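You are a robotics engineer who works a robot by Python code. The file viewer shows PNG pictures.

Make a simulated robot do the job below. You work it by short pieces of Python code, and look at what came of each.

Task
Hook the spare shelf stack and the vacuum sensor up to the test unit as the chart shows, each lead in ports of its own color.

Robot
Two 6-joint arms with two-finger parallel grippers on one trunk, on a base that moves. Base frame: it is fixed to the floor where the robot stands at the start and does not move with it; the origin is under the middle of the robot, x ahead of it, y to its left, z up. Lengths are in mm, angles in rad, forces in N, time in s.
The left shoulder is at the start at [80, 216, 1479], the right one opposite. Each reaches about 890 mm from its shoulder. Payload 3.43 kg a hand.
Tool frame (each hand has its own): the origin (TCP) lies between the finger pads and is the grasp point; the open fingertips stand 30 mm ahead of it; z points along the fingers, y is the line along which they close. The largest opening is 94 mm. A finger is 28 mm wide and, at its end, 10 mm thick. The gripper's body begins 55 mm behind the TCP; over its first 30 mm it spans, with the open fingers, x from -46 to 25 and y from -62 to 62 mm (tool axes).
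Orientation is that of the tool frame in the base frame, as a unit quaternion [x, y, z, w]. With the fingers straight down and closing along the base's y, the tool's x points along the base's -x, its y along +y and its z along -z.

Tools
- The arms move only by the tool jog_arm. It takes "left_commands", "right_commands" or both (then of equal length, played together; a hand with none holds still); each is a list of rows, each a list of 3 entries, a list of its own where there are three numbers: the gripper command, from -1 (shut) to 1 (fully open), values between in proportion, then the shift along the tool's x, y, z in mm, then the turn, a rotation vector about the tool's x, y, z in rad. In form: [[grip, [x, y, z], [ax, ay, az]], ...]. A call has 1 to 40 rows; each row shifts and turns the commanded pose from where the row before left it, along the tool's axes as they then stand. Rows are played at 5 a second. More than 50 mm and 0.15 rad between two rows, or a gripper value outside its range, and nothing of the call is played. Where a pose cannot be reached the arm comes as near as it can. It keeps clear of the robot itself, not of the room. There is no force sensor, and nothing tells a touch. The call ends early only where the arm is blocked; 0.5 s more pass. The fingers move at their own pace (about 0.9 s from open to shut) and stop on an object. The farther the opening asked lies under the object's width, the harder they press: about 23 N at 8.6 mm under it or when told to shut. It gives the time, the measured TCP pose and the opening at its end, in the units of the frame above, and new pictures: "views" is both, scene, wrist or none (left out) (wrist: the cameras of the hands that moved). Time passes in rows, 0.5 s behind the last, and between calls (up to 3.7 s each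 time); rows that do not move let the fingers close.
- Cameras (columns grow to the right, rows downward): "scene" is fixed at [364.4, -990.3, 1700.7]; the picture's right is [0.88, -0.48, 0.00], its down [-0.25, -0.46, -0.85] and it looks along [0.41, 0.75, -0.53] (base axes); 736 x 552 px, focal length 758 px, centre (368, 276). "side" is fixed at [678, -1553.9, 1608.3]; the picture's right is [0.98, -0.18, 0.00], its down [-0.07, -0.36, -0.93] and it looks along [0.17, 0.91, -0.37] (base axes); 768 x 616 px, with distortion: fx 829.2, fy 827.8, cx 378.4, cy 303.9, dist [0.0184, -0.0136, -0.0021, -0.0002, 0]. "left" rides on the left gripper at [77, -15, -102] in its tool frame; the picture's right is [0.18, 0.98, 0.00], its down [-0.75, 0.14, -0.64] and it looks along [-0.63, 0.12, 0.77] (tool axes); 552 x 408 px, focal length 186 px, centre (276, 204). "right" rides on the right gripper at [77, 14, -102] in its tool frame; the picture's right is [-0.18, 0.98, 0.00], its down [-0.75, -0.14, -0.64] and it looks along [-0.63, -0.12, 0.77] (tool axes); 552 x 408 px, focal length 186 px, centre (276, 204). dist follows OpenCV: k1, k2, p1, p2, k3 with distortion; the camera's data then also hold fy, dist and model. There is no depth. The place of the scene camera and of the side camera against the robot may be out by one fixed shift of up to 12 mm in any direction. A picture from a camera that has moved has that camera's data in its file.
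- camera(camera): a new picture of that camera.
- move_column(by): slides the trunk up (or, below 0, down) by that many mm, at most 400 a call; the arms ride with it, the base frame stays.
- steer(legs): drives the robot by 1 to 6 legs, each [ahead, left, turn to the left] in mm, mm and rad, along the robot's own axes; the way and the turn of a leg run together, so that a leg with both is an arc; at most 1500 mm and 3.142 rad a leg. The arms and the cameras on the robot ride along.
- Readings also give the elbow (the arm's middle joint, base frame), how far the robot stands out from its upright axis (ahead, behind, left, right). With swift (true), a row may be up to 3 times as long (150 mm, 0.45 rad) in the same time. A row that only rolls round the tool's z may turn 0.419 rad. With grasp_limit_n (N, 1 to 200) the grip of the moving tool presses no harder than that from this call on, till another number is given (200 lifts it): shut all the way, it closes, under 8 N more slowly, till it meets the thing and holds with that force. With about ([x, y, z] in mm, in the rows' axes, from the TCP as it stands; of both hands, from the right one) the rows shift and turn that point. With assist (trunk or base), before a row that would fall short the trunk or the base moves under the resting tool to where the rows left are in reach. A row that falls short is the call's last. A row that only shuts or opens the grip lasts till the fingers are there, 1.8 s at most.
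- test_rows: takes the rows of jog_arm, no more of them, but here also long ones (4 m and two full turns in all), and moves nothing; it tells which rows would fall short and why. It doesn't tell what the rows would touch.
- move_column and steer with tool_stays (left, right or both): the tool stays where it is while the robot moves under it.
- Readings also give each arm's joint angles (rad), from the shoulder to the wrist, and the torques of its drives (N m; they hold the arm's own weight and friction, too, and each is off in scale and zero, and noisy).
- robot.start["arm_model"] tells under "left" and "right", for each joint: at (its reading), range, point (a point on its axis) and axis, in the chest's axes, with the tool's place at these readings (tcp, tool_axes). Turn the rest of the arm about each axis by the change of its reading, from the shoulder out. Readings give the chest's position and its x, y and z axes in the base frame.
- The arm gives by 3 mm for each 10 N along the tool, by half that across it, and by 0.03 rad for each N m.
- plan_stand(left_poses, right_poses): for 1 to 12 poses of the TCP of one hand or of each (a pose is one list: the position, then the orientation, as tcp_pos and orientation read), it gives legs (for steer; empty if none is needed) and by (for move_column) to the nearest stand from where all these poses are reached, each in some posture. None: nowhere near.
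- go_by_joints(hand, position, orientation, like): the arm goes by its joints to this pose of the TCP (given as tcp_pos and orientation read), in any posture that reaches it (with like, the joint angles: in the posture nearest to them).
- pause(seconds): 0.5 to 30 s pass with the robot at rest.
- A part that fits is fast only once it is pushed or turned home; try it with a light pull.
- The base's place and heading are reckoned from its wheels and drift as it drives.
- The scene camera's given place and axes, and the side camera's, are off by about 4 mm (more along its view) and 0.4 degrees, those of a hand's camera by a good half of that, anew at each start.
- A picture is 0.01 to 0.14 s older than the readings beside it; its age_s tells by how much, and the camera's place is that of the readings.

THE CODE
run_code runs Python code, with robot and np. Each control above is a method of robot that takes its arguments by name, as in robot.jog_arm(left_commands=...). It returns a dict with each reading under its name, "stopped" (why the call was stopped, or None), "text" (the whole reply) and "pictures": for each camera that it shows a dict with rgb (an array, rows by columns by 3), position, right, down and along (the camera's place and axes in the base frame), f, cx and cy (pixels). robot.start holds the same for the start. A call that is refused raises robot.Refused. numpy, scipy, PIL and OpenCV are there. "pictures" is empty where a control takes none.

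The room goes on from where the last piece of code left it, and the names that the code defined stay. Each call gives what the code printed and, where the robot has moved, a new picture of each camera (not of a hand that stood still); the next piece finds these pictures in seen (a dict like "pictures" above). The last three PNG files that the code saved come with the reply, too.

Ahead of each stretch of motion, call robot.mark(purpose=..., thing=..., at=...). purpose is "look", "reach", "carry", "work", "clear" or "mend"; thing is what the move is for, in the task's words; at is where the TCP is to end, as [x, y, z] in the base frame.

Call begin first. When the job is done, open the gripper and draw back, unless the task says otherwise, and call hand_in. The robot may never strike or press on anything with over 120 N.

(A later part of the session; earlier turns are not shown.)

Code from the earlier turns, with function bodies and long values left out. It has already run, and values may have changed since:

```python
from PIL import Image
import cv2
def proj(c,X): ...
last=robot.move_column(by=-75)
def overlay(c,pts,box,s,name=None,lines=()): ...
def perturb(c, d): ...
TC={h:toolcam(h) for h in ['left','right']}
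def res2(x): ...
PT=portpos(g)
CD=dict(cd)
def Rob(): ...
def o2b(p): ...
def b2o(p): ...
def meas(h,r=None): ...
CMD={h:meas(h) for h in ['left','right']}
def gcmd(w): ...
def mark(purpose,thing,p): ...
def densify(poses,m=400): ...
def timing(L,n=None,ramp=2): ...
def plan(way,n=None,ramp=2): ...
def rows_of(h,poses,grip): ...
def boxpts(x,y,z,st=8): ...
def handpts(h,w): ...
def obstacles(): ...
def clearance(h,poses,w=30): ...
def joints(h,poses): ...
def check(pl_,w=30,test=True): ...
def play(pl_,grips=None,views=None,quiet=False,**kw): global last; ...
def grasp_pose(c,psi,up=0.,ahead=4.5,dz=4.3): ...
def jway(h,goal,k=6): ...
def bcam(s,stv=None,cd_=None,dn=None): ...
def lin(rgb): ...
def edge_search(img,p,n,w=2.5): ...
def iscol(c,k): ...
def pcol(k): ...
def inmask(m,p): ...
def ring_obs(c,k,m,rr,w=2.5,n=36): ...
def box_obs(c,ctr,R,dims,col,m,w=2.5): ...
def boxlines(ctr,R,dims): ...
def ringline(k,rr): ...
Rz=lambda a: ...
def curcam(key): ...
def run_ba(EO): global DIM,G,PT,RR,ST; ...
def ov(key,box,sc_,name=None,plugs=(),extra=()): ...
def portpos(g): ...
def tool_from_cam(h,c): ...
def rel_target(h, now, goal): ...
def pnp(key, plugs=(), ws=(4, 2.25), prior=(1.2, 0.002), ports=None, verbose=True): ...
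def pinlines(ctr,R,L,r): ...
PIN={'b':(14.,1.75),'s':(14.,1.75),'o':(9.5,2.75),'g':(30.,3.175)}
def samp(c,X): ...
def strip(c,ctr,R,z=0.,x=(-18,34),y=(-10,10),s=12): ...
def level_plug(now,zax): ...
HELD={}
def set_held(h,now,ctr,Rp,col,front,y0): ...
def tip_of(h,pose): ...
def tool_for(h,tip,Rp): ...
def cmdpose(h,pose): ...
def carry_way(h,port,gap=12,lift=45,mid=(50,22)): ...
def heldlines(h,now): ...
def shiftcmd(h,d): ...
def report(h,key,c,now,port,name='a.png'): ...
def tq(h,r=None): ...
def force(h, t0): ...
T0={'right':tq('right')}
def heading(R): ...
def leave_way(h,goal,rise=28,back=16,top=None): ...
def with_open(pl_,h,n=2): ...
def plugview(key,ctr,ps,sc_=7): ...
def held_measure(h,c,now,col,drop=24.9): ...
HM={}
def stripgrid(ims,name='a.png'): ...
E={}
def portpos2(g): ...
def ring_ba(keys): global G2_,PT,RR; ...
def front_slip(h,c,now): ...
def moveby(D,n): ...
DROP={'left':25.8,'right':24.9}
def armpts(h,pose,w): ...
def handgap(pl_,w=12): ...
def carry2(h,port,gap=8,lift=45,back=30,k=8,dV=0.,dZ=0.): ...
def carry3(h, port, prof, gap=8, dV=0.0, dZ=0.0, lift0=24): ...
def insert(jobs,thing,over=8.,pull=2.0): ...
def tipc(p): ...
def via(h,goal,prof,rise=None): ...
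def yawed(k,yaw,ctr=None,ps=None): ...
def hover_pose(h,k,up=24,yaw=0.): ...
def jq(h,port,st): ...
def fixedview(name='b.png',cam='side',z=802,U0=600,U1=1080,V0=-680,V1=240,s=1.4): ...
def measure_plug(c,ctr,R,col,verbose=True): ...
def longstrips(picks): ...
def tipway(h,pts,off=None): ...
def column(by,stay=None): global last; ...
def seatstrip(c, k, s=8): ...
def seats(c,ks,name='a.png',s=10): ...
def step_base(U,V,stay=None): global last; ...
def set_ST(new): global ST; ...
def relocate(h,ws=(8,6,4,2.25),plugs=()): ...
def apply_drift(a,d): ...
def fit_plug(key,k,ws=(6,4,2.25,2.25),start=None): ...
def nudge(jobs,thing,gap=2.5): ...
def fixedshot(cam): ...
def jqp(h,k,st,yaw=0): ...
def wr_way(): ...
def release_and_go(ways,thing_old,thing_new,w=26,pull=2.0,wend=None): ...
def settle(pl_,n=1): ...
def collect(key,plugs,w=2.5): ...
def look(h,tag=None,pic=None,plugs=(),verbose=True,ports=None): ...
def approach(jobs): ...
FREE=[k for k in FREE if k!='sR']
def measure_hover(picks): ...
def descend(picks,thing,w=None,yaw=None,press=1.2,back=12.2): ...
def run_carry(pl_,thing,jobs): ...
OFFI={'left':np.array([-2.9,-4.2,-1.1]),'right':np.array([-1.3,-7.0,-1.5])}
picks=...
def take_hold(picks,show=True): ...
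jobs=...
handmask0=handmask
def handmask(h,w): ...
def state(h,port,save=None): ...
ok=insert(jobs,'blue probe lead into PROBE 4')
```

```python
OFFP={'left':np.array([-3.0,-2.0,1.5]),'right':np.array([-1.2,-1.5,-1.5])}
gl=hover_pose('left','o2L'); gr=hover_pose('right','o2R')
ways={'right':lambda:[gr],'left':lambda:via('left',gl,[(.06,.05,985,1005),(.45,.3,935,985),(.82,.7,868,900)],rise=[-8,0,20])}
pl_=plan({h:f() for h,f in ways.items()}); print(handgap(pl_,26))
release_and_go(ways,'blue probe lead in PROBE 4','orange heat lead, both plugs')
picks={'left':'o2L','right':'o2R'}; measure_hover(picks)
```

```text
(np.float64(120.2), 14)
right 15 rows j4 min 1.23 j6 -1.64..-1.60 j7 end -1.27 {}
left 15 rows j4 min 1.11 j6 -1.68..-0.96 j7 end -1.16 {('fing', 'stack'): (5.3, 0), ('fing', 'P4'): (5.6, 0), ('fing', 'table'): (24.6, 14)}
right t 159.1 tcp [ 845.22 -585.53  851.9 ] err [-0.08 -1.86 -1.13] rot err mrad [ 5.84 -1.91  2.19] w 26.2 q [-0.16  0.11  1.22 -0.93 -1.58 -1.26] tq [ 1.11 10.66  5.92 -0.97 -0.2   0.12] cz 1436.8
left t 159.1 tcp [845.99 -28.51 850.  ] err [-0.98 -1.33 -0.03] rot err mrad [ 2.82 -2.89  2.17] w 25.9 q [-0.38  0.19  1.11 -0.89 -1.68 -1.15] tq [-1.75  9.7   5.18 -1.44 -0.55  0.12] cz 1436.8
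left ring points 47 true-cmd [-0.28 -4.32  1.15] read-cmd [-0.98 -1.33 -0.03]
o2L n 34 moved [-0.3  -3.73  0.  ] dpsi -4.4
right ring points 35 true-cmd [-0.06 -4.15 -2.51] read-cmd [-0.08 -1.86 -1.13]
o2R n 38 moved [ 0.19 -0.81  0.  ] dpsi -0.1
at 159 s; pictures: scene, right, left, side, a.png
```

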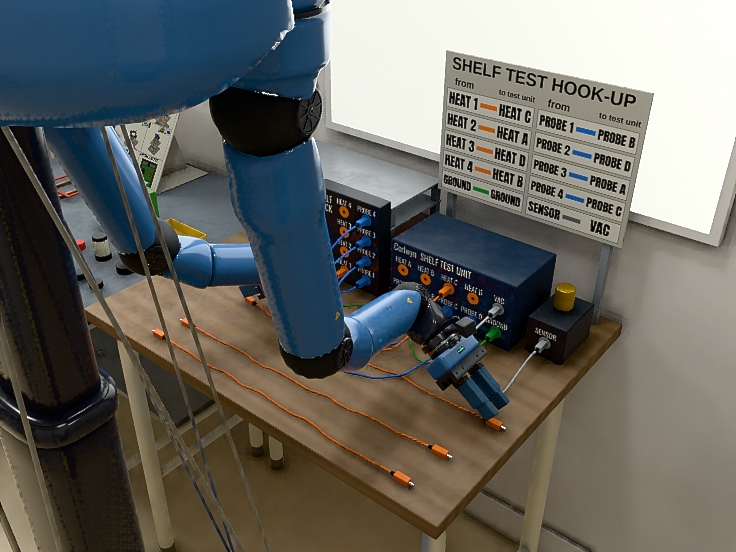

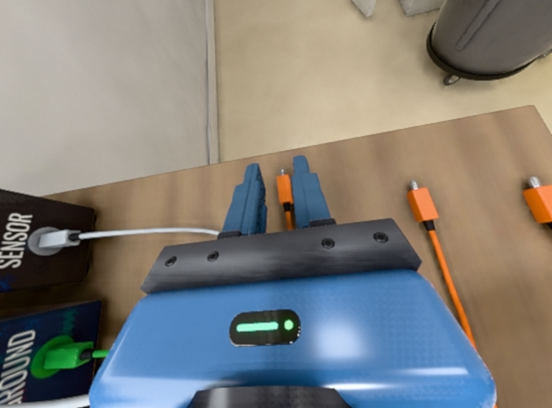

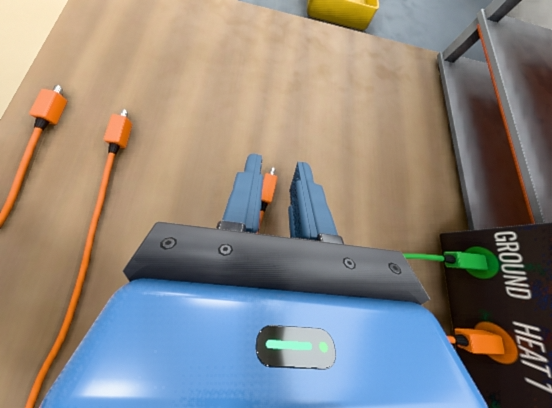

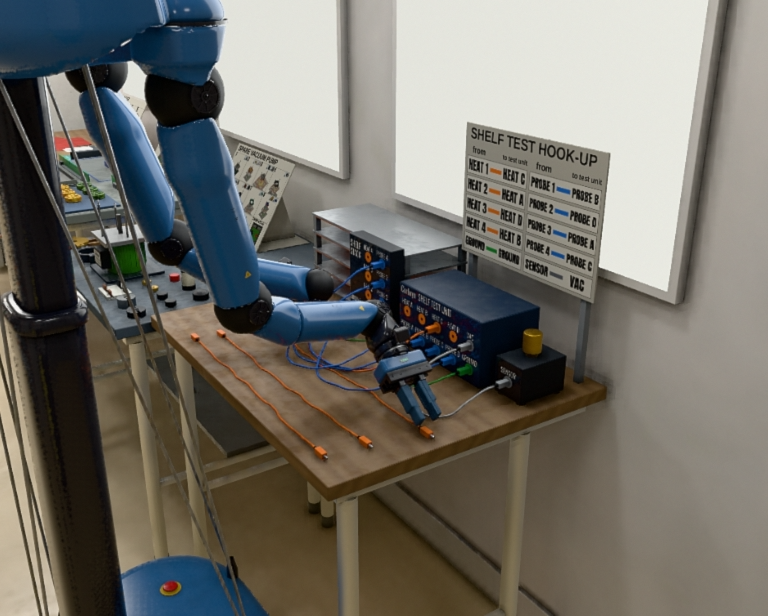

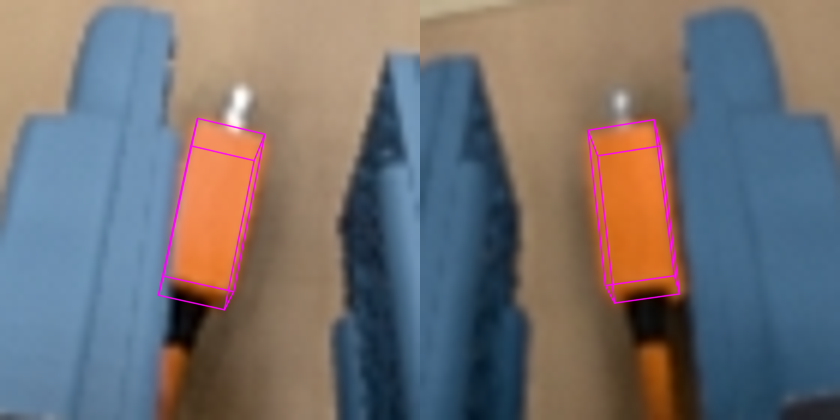

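```python
descend(picks,'orange heat lead, both plugs',press=1.0)
if take_hold(picks):
    OFFI={'left':np.array([-2.8,-4.0,-0.3]),'right':np.array([-2.2,-5.2,-1.8])}
    t0=tip_of('left',CMD['left'])[0]+OFFI['left']; a0=np.degrees(heading(CMD['left'][1]))
    wl=tipway('left',[(t0[0],t0[1]-2,832,a0-1),(880,20,880,60),(930,-15,905,36),(980,-70,897,13),(1005,-112,883,1),(*(PT['H2']-[7,0,0]),0)])
    wr_=carry3('right','HA',[(.2,.2,850,880),(.45,.47,875,925),(.72,.75,915,935),(.97,.98,965,912),(1,1,1005,892)],gap=7)
    pl_=settle(plan({'left':wl,'right':wr_})); g_=handgap(pl_); print(g_)
    jobs={'left':'H2','right':'HA'}
    if g_[0]>22: run_carry(pl_,'orange heat lead to HEAT 2 and HEAT A',jobs)
```

```text
left front 12.6 move [ -4.87  -1.91 -23.3 ]
right front 12.5 move [ -0.92   2.54 -23.39]
left 5 rows j4 min 1.05 j6 -1.62..-1.59 j7 end -1.14 {('fing', 'table'): (1.2, 3)}
right 5 rows j4 min 1.10 j6 -1.59..-1.56 j7 end -1.19 {('fing', 'table'): (4.3, 4)}
left t 160.9 tcp [840.21 -29.18 827.6 ] err [-1.89 -0.09  0.87] rot err mrad [ 1.48 -1.53  6.3 ] w 11.1 q [-0.4   0.17  1.07 -0.91 -1.6  -1.14] tq [-1.32  9.57  4.62 -0.86 -0.52  0.04] cz 1436.8
right t 160.9 tcp [ 844.61 -584.09  829.2 ] err [ 0.24 -2.97 -0.44] rot err mrad [ 2.12 -0.3  -0.1 ] w 11.2 q [-0.17  0.15  1.09 -0.93 -1.55 -1.19] tq [ 0.43 10.02  5.52 -0.77 -0.4   0.08] cz 1436.8
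left ring points 24 z 829.05 read z 827.6 tilt 55.04 drop 25.8
pin y [-0.9 -0.7 -0.7 -0.8 -0.8] front 13.60
no features
right ring points 0 z 828.54 read z 829.2 tilt 55.22 drop 24.9
pin y [ 0.4  0.4  0.3  0.  -0.2] front 14.30
hold ok True
(np.float64(30.8), 15)
left 17 rows j4 min 1.14 j6 -1.65..-0.59 j7 end -2.85 {('fing', 'table'): (15.8, 0), ('fing', 'stack'): (18.2, 16)}
right 17 rows j4 min 1.20 j6 -1.58..-0.78 j7 end -2.24 {('fing', 'table'): (19.8, 0), ('fing', 'unit'): (19.5, 15)}
hand gap (np.float64(30.8), 15)
every row is in reach
left t 164.9 tcp [ 971.95 -112.93  908.  ] err [-4.04 -0.15  1.28] rot err mrad [ 5.45 -4.12 -2.23] w 11.1 q [-0.19 -0.03  1.56 -0.25 -0.59 -2.84] tq [-1.49  8.87  7.06 -0.31  1.03  0.13] cz 1436.8
right t 164.9 tcp [ 981.51 -263.98  914.3 ] err [-2.36 -0.55 -0.98] rot err mrad [ 1.95 -4.9  -1.41] w 11.2 q [-0.56  0.15  1.37 -0.71 -0.77 -2.23] tq [ 0.42 12.73  7.43 -0.57  0.55  0.11] cz 1436.8
left H2 tip-port [-8.13  1.55  0.82] true-cmd [-4.   -2.43  0.39] rot [ 7. -3. -4.] rings H2/26 P2/12 H3/36 P3/21 H4/21 P4/26 G1/13 HA/23 own ring residual px [0.   0.06]
right HA tip-port [-6.59  1.32  0.32] true-cmd [-1.96 -3.83 -1.81] rot [ 3. -7. -2.] rings H2/10 P2/10 H3/15 P3/19 H4/12 P4/26 HA/25 PB/12 HB/31 HC/15 HD/30 own ring residual px [-0.07  0.01]
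at 165 s; pictures: scene, right, left, side, a.png, b.png
```

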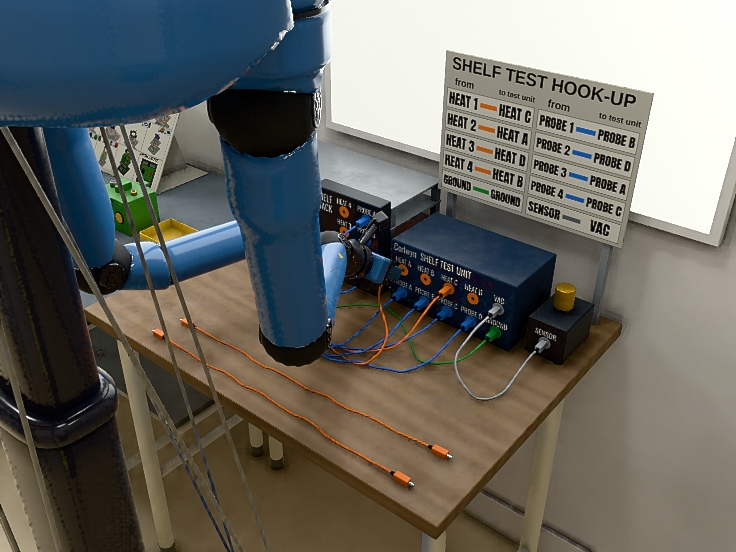

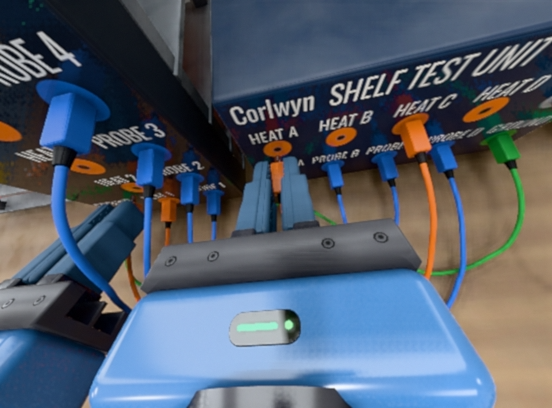

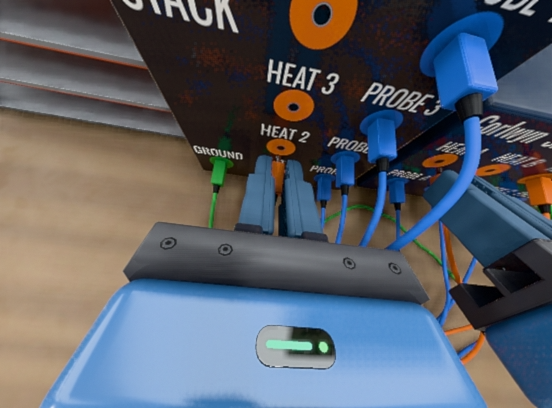

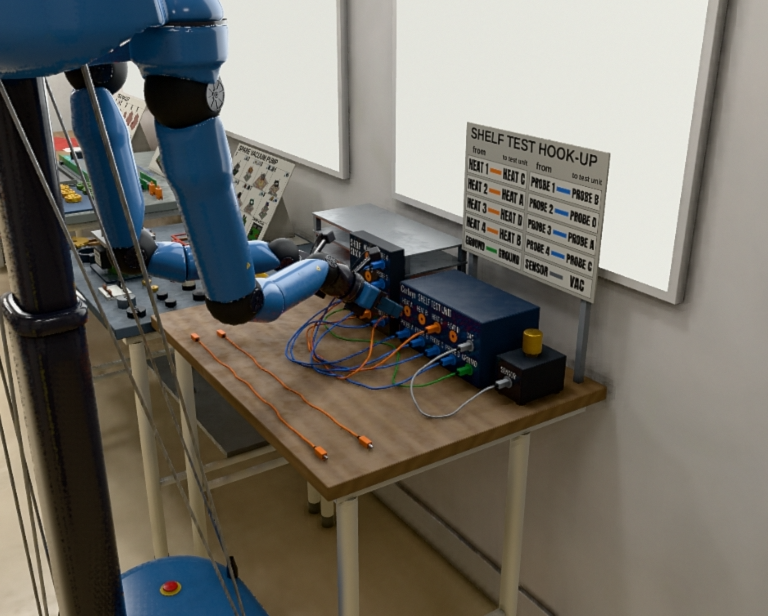

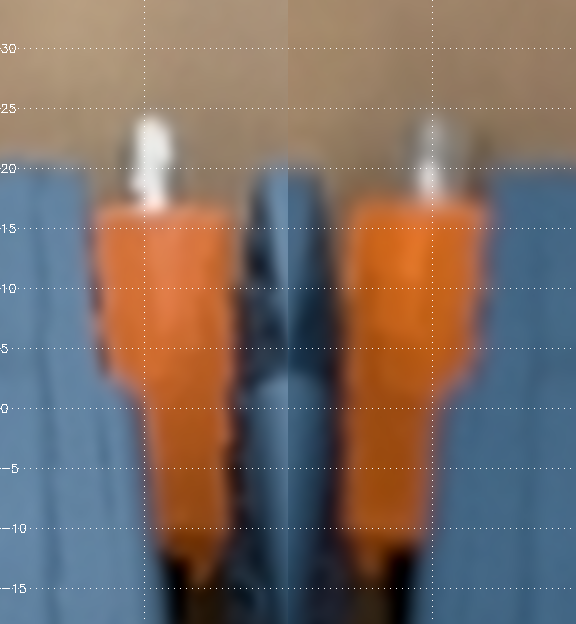

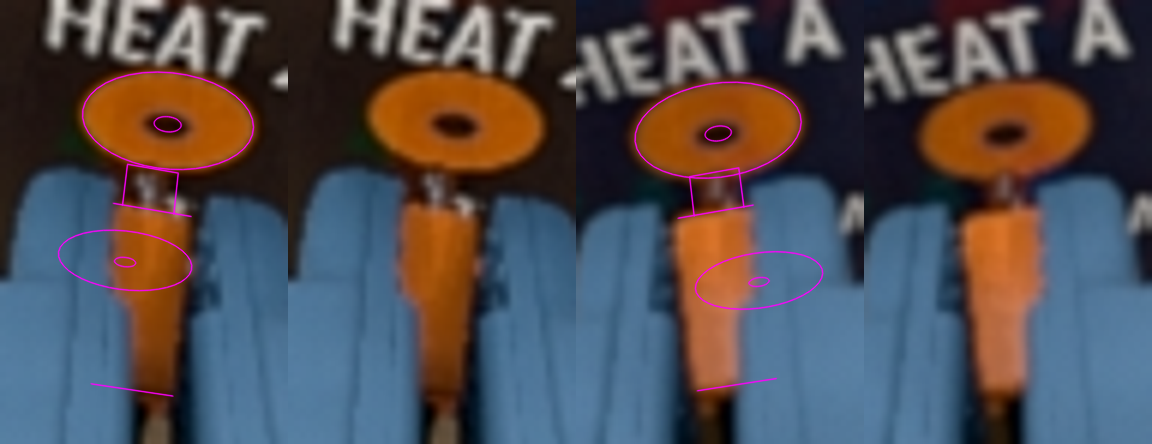

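```python
E['right']=E['right']+[0,0.3,-0.4]
ok=insert(jobs,'orange heat lead into HEAT 2 and HEAT A',over=8.5)
```

```text
entered?
  left H2 tip-port [2.26 0.02 0.17]  true-cmd [-7.07 -2.16  0.87] read-cmd [-7.3  0.1  1.2] F [5. 3. 1.] ring points 150
  right HA tip-port [2.83 0.03 0.78]  true-cmd [-4.54 -3.8  -1.24] read-cmd [-4.4  0.  -0.7] F [ 8. -2. -1.] ring points 153
pressed
  left H2 tip-port [ 9.12 -0.1   0.03]  true-cmd [-12.55  -2.26   1.  ] read-cmd [-13.3  -1.    1.1] F [10.  3.  3.] ring points 148
  right HA tip-port [ 9.2  -0.17  0.64]  true-cmd [-10.4   -4.    -0.88] read-cmd [-10.5  -0.2  -1.4] F [23. -3. -1.] ring points 136
pulled
  left H2 tip-port [ 9.09 -0.12  0.08]  true-cmd [-1.9  -2.43  0.7 ] read-cmd [-2.6 -1.2  0.8] F [-2.  1.  2.] ring points 134
  right HA tip-port [ 9.19 -0.2   0.66]  true-cmd [ 0.19 -4.02 -1.26] read-cmd [ 0.1 -0.2 -1.7] F [ 9. -2. -3.] ring points 157
OK
at 167 s; pictures: scene, right, left, side, a.png
```

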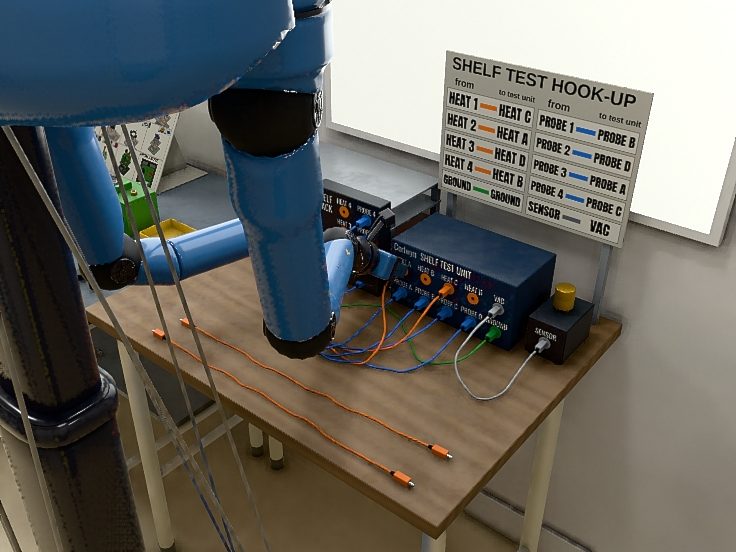

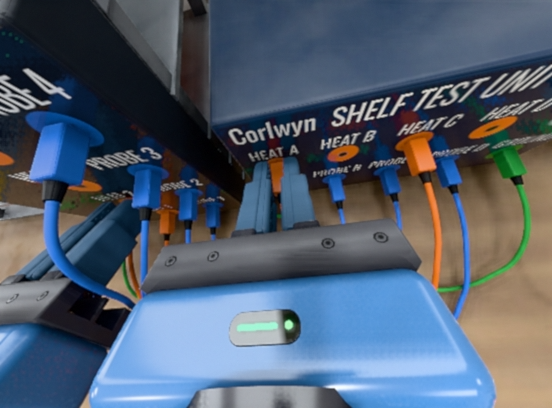

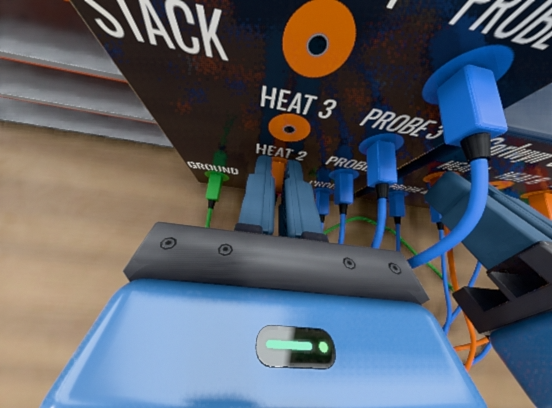

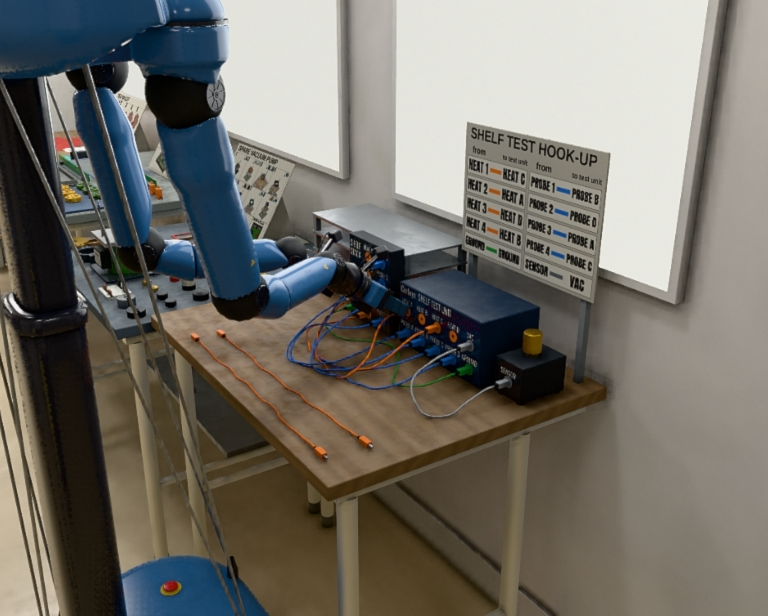

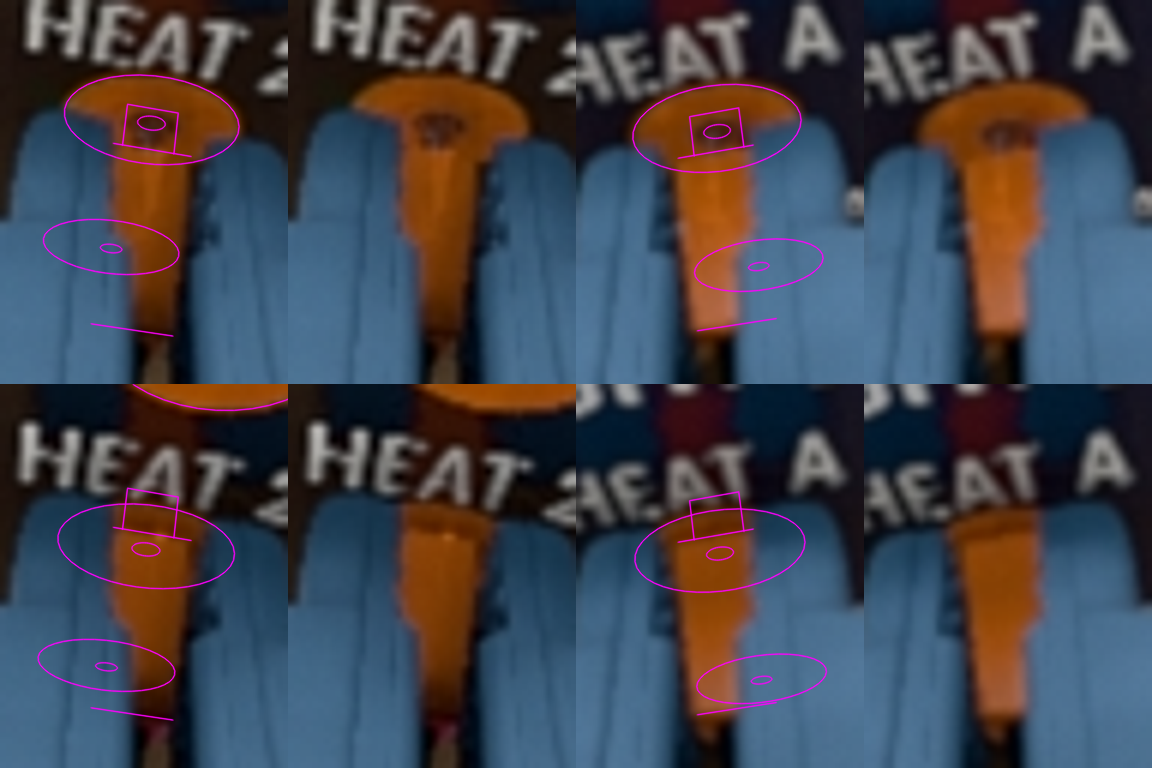

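```python
OFFP={'left':np.array([-2.0,-2.5,1.2]),'right':np.array([-0.5,-2.5,-1.5])}
gl=hover_pose('left','o3L'); gr=hover_pose('right','o3R')
ways={'left':lambda:via('left',gl,[(.06,.0,970,925),(.4,.2,880,935),(.78,.65,770,895)],rise=[-14,0,18]),
      'right':lambda:via('right',gr,[(.03,.05,985,935),(.35,.5,900,940),(.75,.85,790,895)],rise=[-10,0,22])}
pl_=plan({h:f() for h,f in ways.items()}); g_=handgap(pl_,26); print(g_)
if g_[0]>22:
    release_and_go(ways,'orange heat lead in HEAT 2 and HEAT A','orange heat lead, both plugs')
    picks={'left':'o3L','right':'o3R'}; measure_hover(picks)
```

```text
(np.float64(30.8), 0)
left 15 rows j4 min 1.55 j6 -1.78..-0.63 j7 end -1.14 {('fing', 'stack'): (10.6, 0), ('fing', 'H2'): (2.6, 0), ('fing', 'table'): (24.9, 14)}
right 15 rows j4 min 1.40 j6 -1.73..-0.81 j7 end -1.19 {('fing', 'unit'): (10.1, 0), ('fing', 'HA'): (6.0, 0)}
left t 171.8 tcp [701.68   5.29 851.1 ] err [-3.4  -0.98  0.77] rot err mrad [ 9.84 -4.08  0.07] w 25.8 q [-0.44 -0.21  1.55 -0.87 -1.78 -1.12] tq [-1.1   4.31  5.69 -1.15 -0.41  0.04] cz 1436.7
right t 171.8 tcp [ 726.07 -552.25  851.2 ] err [-2.42 -1.5  -1.83] rot err mrad [-1.93 -5.28 -2.13] w 26.1 q [-0.38 -0.21  1.56 -0.89 -1.72 -1.18] tq [ 0.56  5.05  6.27 -0.84 -0.38  0.07] cz 1436.7
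no features
left ring points 0 true-cmd [-4.01  0.81  1.06] read-cmd [-3.4  -0.98  0.77]
o3L n 25 moved [-0.29  2.68  0.  ] dpsi 2.9
no features
right ring points 0 true-cmd [-2.22 -2.69 -3.18] read-cmd [-2.42 -1.5  -1.83]
o3R n 38 moved [0.84 0.57 0.  ] dpsi -1.3
at 172 s; pictures: scene, right, left, side, a.png
```

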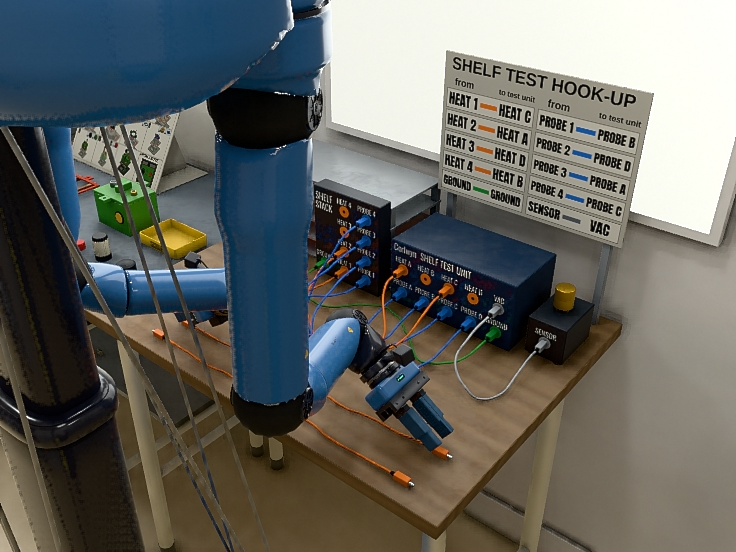

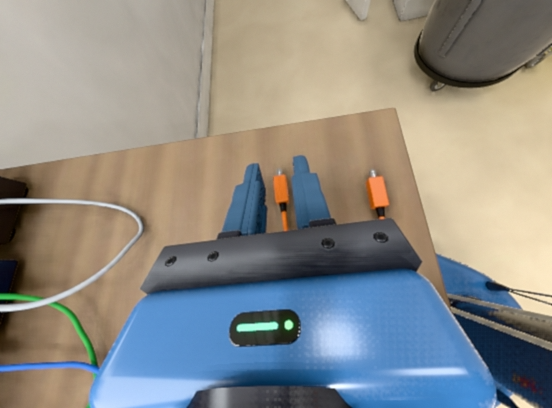

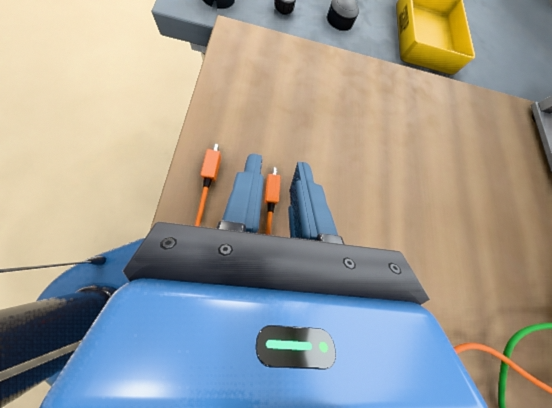

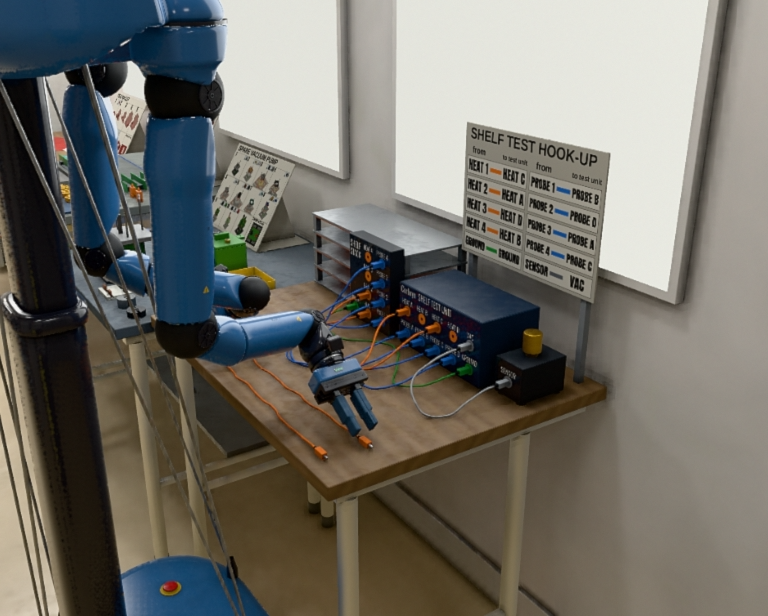

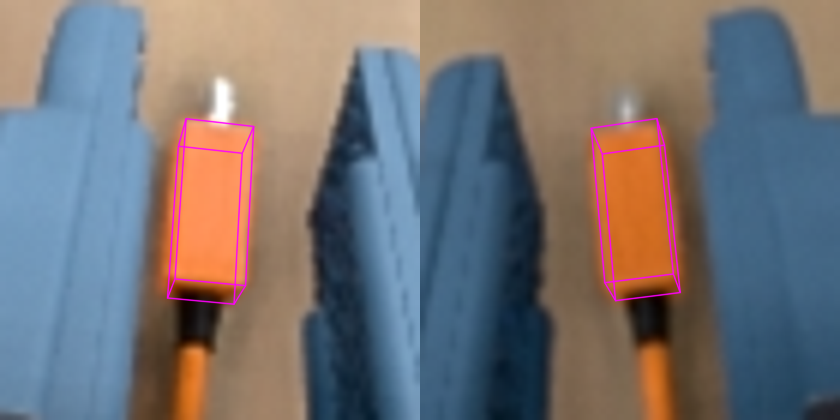

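```python
descend(picks,'orange heat lead, both plugs',press=1.3)
if take_hold(picks):
    OFFI={'left':np.array([-3.8,-2.6,0.5]),'right':np.array([-1.5,-5.5,-1.5])}
    t0=tip_of('left',CMD['left'])[0]+OFFI['left']; a0=np.degrees(heading(CMD['left'][1]))
    wl=tipway('left',[(t0[0],t0[1]-2,832,a0-1),(765,40,900,68),(850,0,945,42),(945,-60,950,17),(1003,-111,932,2),(*(PT['H3']-[7,0,0]),0)])
    wr_=carry3('right','HD',[(.2,.2,765,880),(.45,.47,825,925),(.72,.75,890,935),(.95,.97,960,912),(1,1,1005,892)],gap=7)
    pl_=settle(plan({'left':wl,'right':wr_})); g_=handgap(pl_); print(g_)
    jobs={'left':'H3','right':'HD'}
    if g_[0]>22: run_carry(pl_,'orange heat lead to HEAT 3 and HEAT D',jobs)
```

```text
left front 12.8 move [  2.93  -0.98 -23.97]
right front 12.0 move [  3.07   1.99 -23.65]
left 5 rows j4 min 1.43 j6 -1.78..-1.75 j7 end -1.07 {('fing', 'table'): (0.7, 3)}
right 5 rows j4 min 1.44 j6 -1.73..-1.70 j7 end -1.13 {('fing', 'table'): (3.8, 3)}
left t 173.5 tcp [703.11   5.9  828.6 ] err [-4.9   0.61  2.24] rot err mrad [ 6.25 -2.61 -3.76] w 11.0 q [-0.42 -0.16  1.44 -0.83 -1.76 -1.06] tq [-1.29  3.3   4.31 -0.38 -0.58  0.05] cz 1436.7
right t 173.5 tcp [ 728.7 -550.3  827.9] err [-2.85 -1.54 -1.48] rot err mrad [-0.34 -4.    2.89] w 11.2 q [-0.38 -0.17  1.44 -0.88 -1.69 -1.12] tq [-0.02  5.89  5.   -0.45  0.35  0.14] cz 1436.7
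no features
left ring points 0 z 828.14 read z 828.6 tilt 54.78 drop 25.8
pin y [-1.7 -1.7 -1.7 -1.5 -1.4] front 14.40
no features
right ring points 0 z 828.08 read z 827.9 tilt 54.8 drop 24.9
pin y [1.2 1.2 1.2 0.9 0.9] front 14.80
hold ok True
(np.float64(116.1), 1)
left 17 rows j4 min 1.50 j6 -1.81..-0.75 j7 end -2.90 {('fing', 'table'): (16.2, 0), ('fing', 'stack'): (17.9, 15)}
right 17 rows j4 min 1.52 j6 -1.72..-0.63 j7 end -2.86 {('fing', 'table'): (18.9, 0), ('fing', 'unit'): (20.6, 15)}
hand gap (np.float64(116.1), 1)
every row is in reach
left t 177.2 tcp [ 973.56 -113.48  955.  ] err [-2.71 -0.12  0.95] rot err mrad [ 7.81 -5.51  3.4 ] w 10.9 q [-0.19 -0.04  1.72 -0.21 -0.74 -2.89] tq [-1.44  8.11  7.69 -0.36  0.98  0.13] cz 1436.9
right t 177.2 tcp [ 982.88 -435.13  915.5 ] err [ 0.08 -2.87  0.52] rot err mrad [-0.97 -3.58  3.27] w 11.1 q [-0.13 -0.03  1.59 -0.22 -0.61 -2.88] tq [ 0.18  9.91  8.11 -0.24  0.98  0.14] cz 1436.9
left H3 tip-port [-5.36  0.34  1.03] true-cmd [-2.28 -2.42  1.33] rot [ 8. -4. -1.] rings H3/25 P3/13 H4/35 P4/20 own ring residual px [ 0.01 -0.02]
right HD tip-port [-5.92 -0.91  0.84] true-cmd [-0.55 -6.55 -0.91] rot [ 1. -5.  3.] rings HB/32 HC/12 HD/26 own ring residual px [-0.01  0.03]
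at 177 s; pictures: scene, right, left, side, a.png, b.png
```

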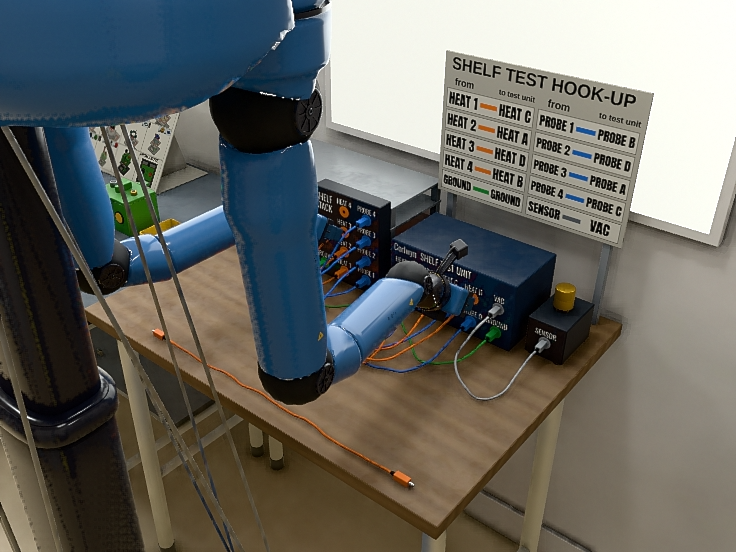

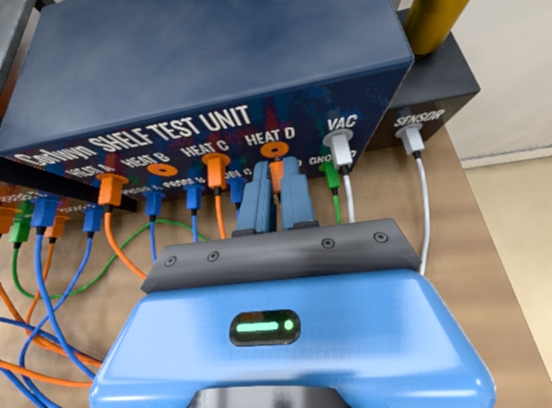

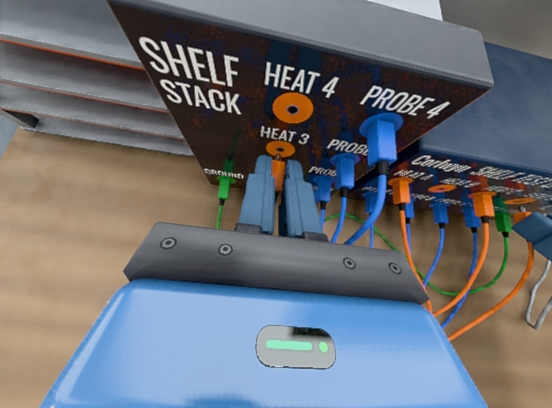

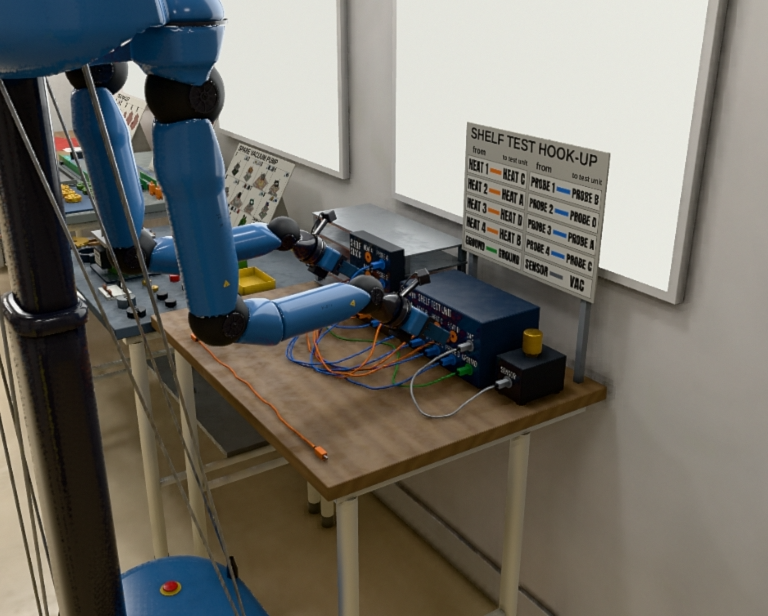

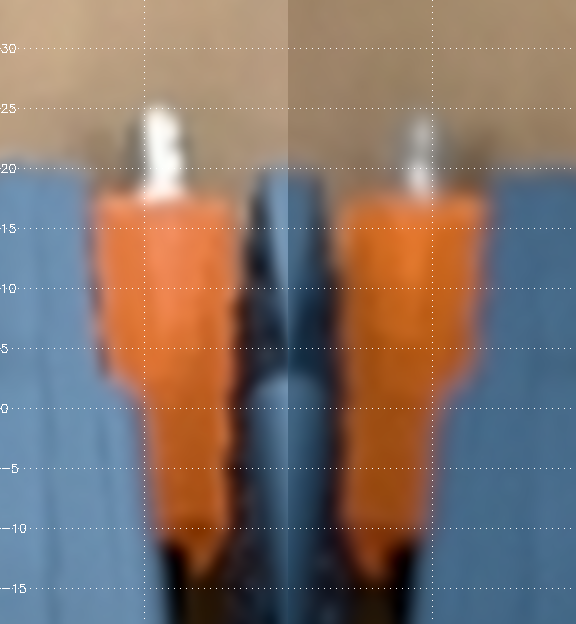

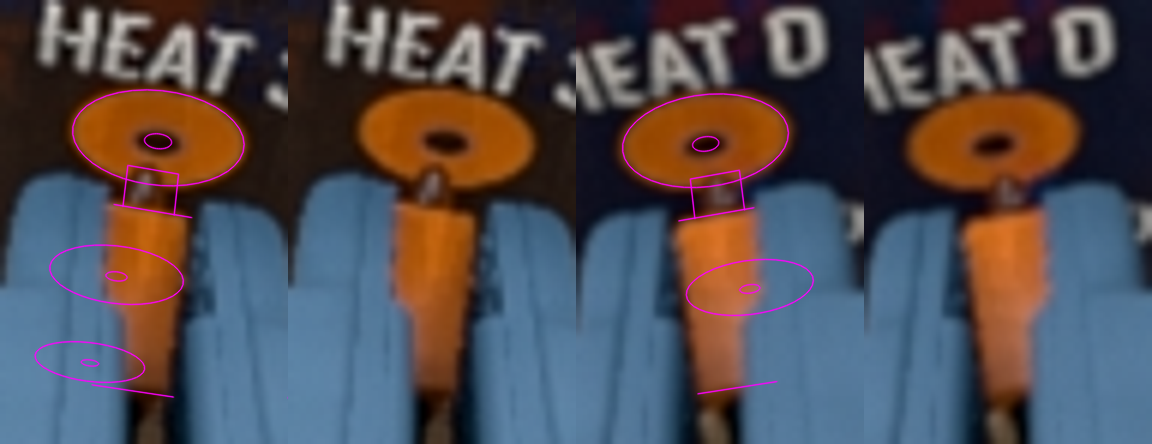

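```python
for h,dy in [('left',0.65),('right',-0.2)]:
    HELD[h]['tip']=HELD[h]['tip']+HELD[h]['R'][:,1]*dy; E[h]=E[h]+[0,dy,0]
E['right']=E['right']+[0,0.4,0]
ok=insert(jobs,'orange heat lead into HEAT 3 and HEAT D',over=8.5)
```

```text
entered?
  left H3 tip-port [ 1.7  -0.22 -0.34]  true-cmd [-5.96 -2.85  1.21] read-cmd [-6.2 -0.4  2.1] F [ 8. -1. -3.] ring points 82
  right HD tip-port [2.81 0.37 0.32]  true-cmd [-3.11 -5.59 -0.35] read-cmd [-3.3 -2.  -0. ] F [10.  1. -4.] ring points 53
pressed
  left H3 tip-port [ 8.91 -0.33 -0.26]  true-cmd [-11.04  -2.84   1.66] read-cmd [-11.2  -1.4   1.4] F [15. -1. -2.] ring points 67
  right HD tip-port [9.14 0.14 0.62]  true-cmd [-9.13 -5.79  0.24] read-cmd [-8.4 -2.6  0.3] F [19.  1. -5.] ring points 42
pulled
  left H3 tip-port [ 8.77 -0.34 -0.22]  true-cmd [-0.41 -2.95  1.13] read-cmd [-0.5 -1.6  0.9] F [ 5. -2. -4.] ring points 69
  right HD tip-port [9.14 0.25 0.48]  true-cmd [ 1.38 -5.65 -0.55] read-cmd [ 2.6 -2.1 -0.8] F [ 4.  3. -6.] ring points 44
OK
at 180 s; pictures: scene, right, left, side, a.png
```

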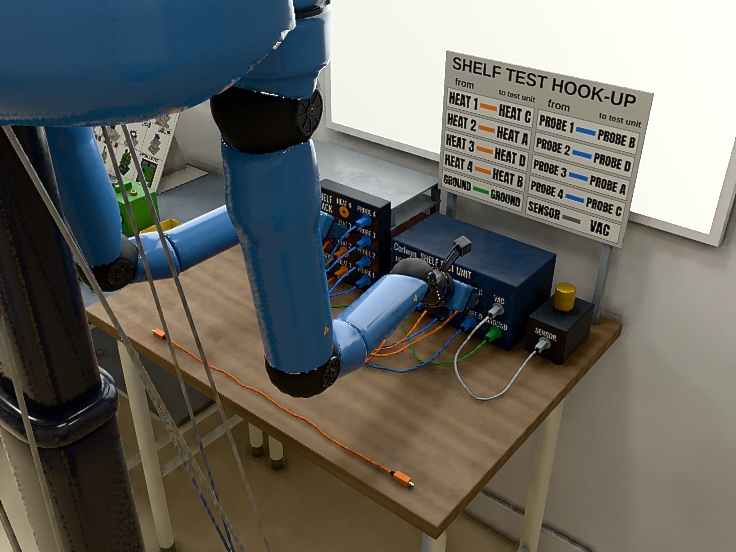

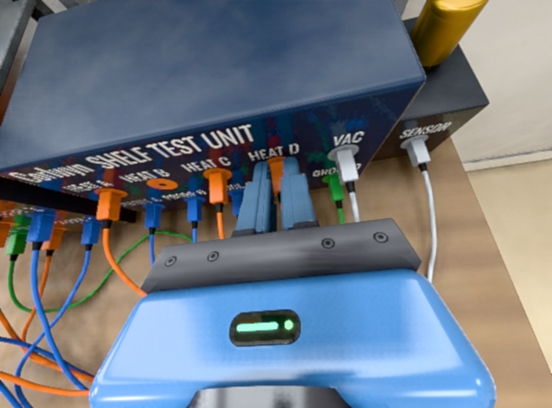

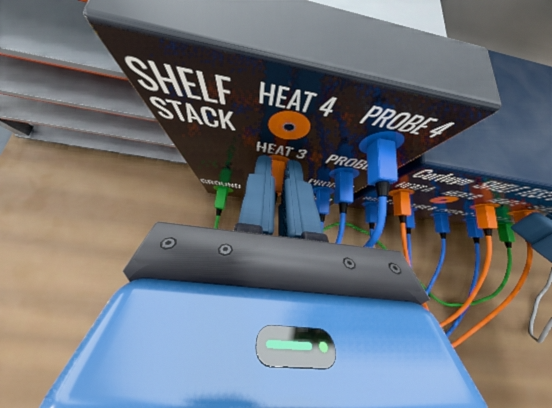

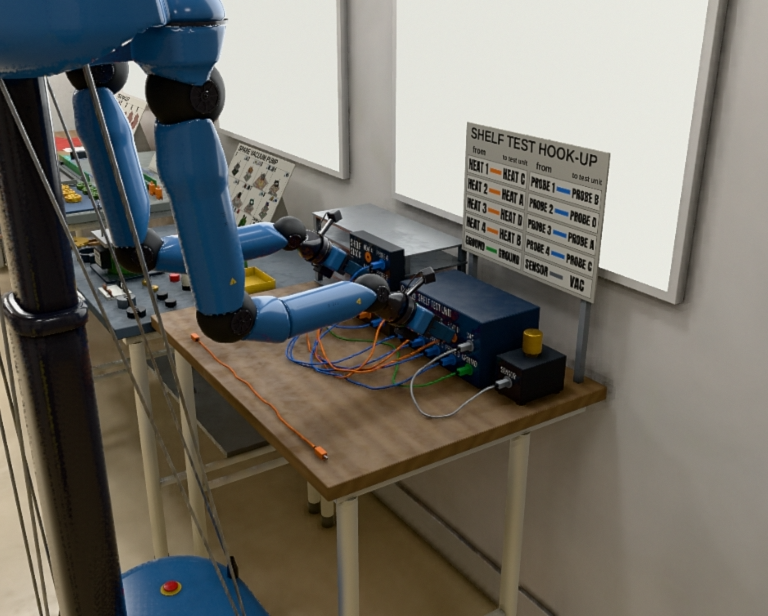

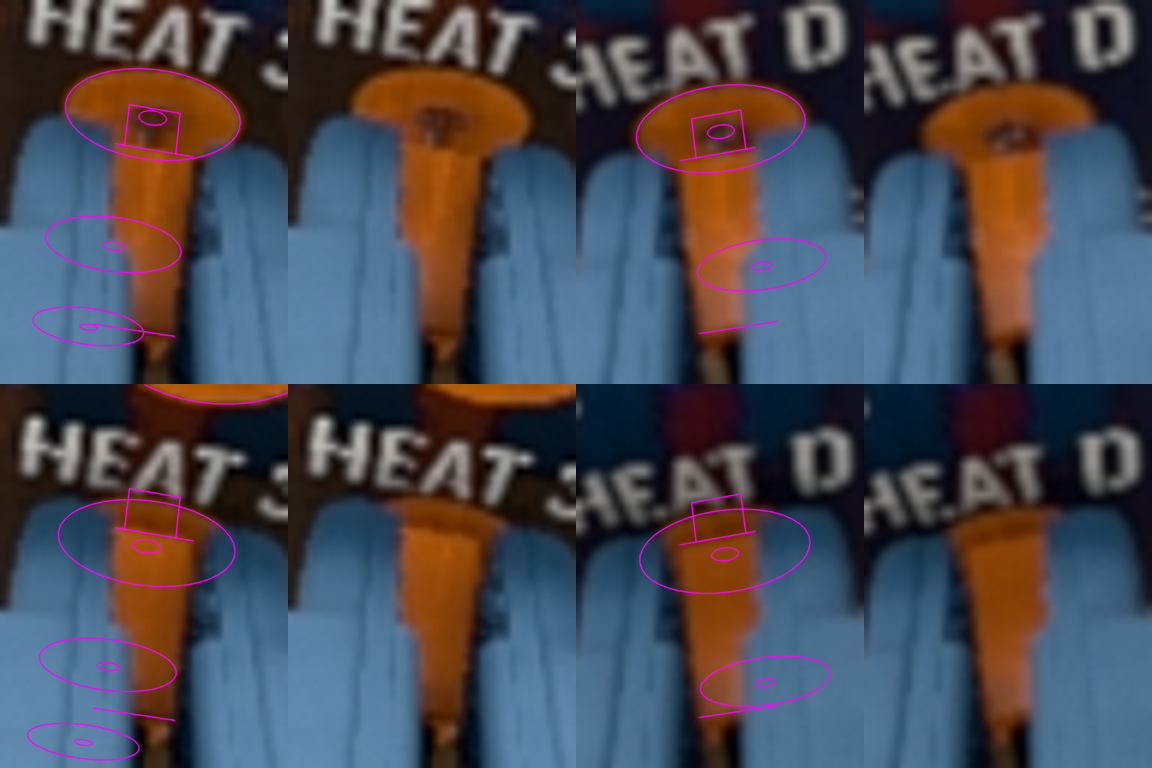

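```python
mark('clear','orange heat lead in HEAT 3 and HEAT D',CMD['right'][0]+[-16,0,28])
play({h:[shiftcmd(h,[1.0,0,0])] for h in CMD},{h:gcmd(26) for h in CMD},quiet=True)
key,c,now=look('left',verbose=True); a=seats(c,['H3','P4','G1'],None)
key,c,now=look('right',verbose=True); Image.fromarray(np.hstack([a,seats(c,['HD','HC','HA','VAC'],None)])).save('a.png')
```

```text
('s128', 'left') dn [ 1.57 -1.21  0.16] [-2.6   2.35  0.94]  H3/12[-0.1, -0.1] P3/12[-0.0, -0.2] H4/35[0.0, 0.0] P4/19[0.0, -0.1]
('s129', 'right') dn [ 2.35  0.54 -0.82] [1.43 0.22 3.24]  HB/31[-0.0, 0.0] HC/14[-0.0, -0.1]
at 181 s; pictures: scene, right, left, side, a.png
```

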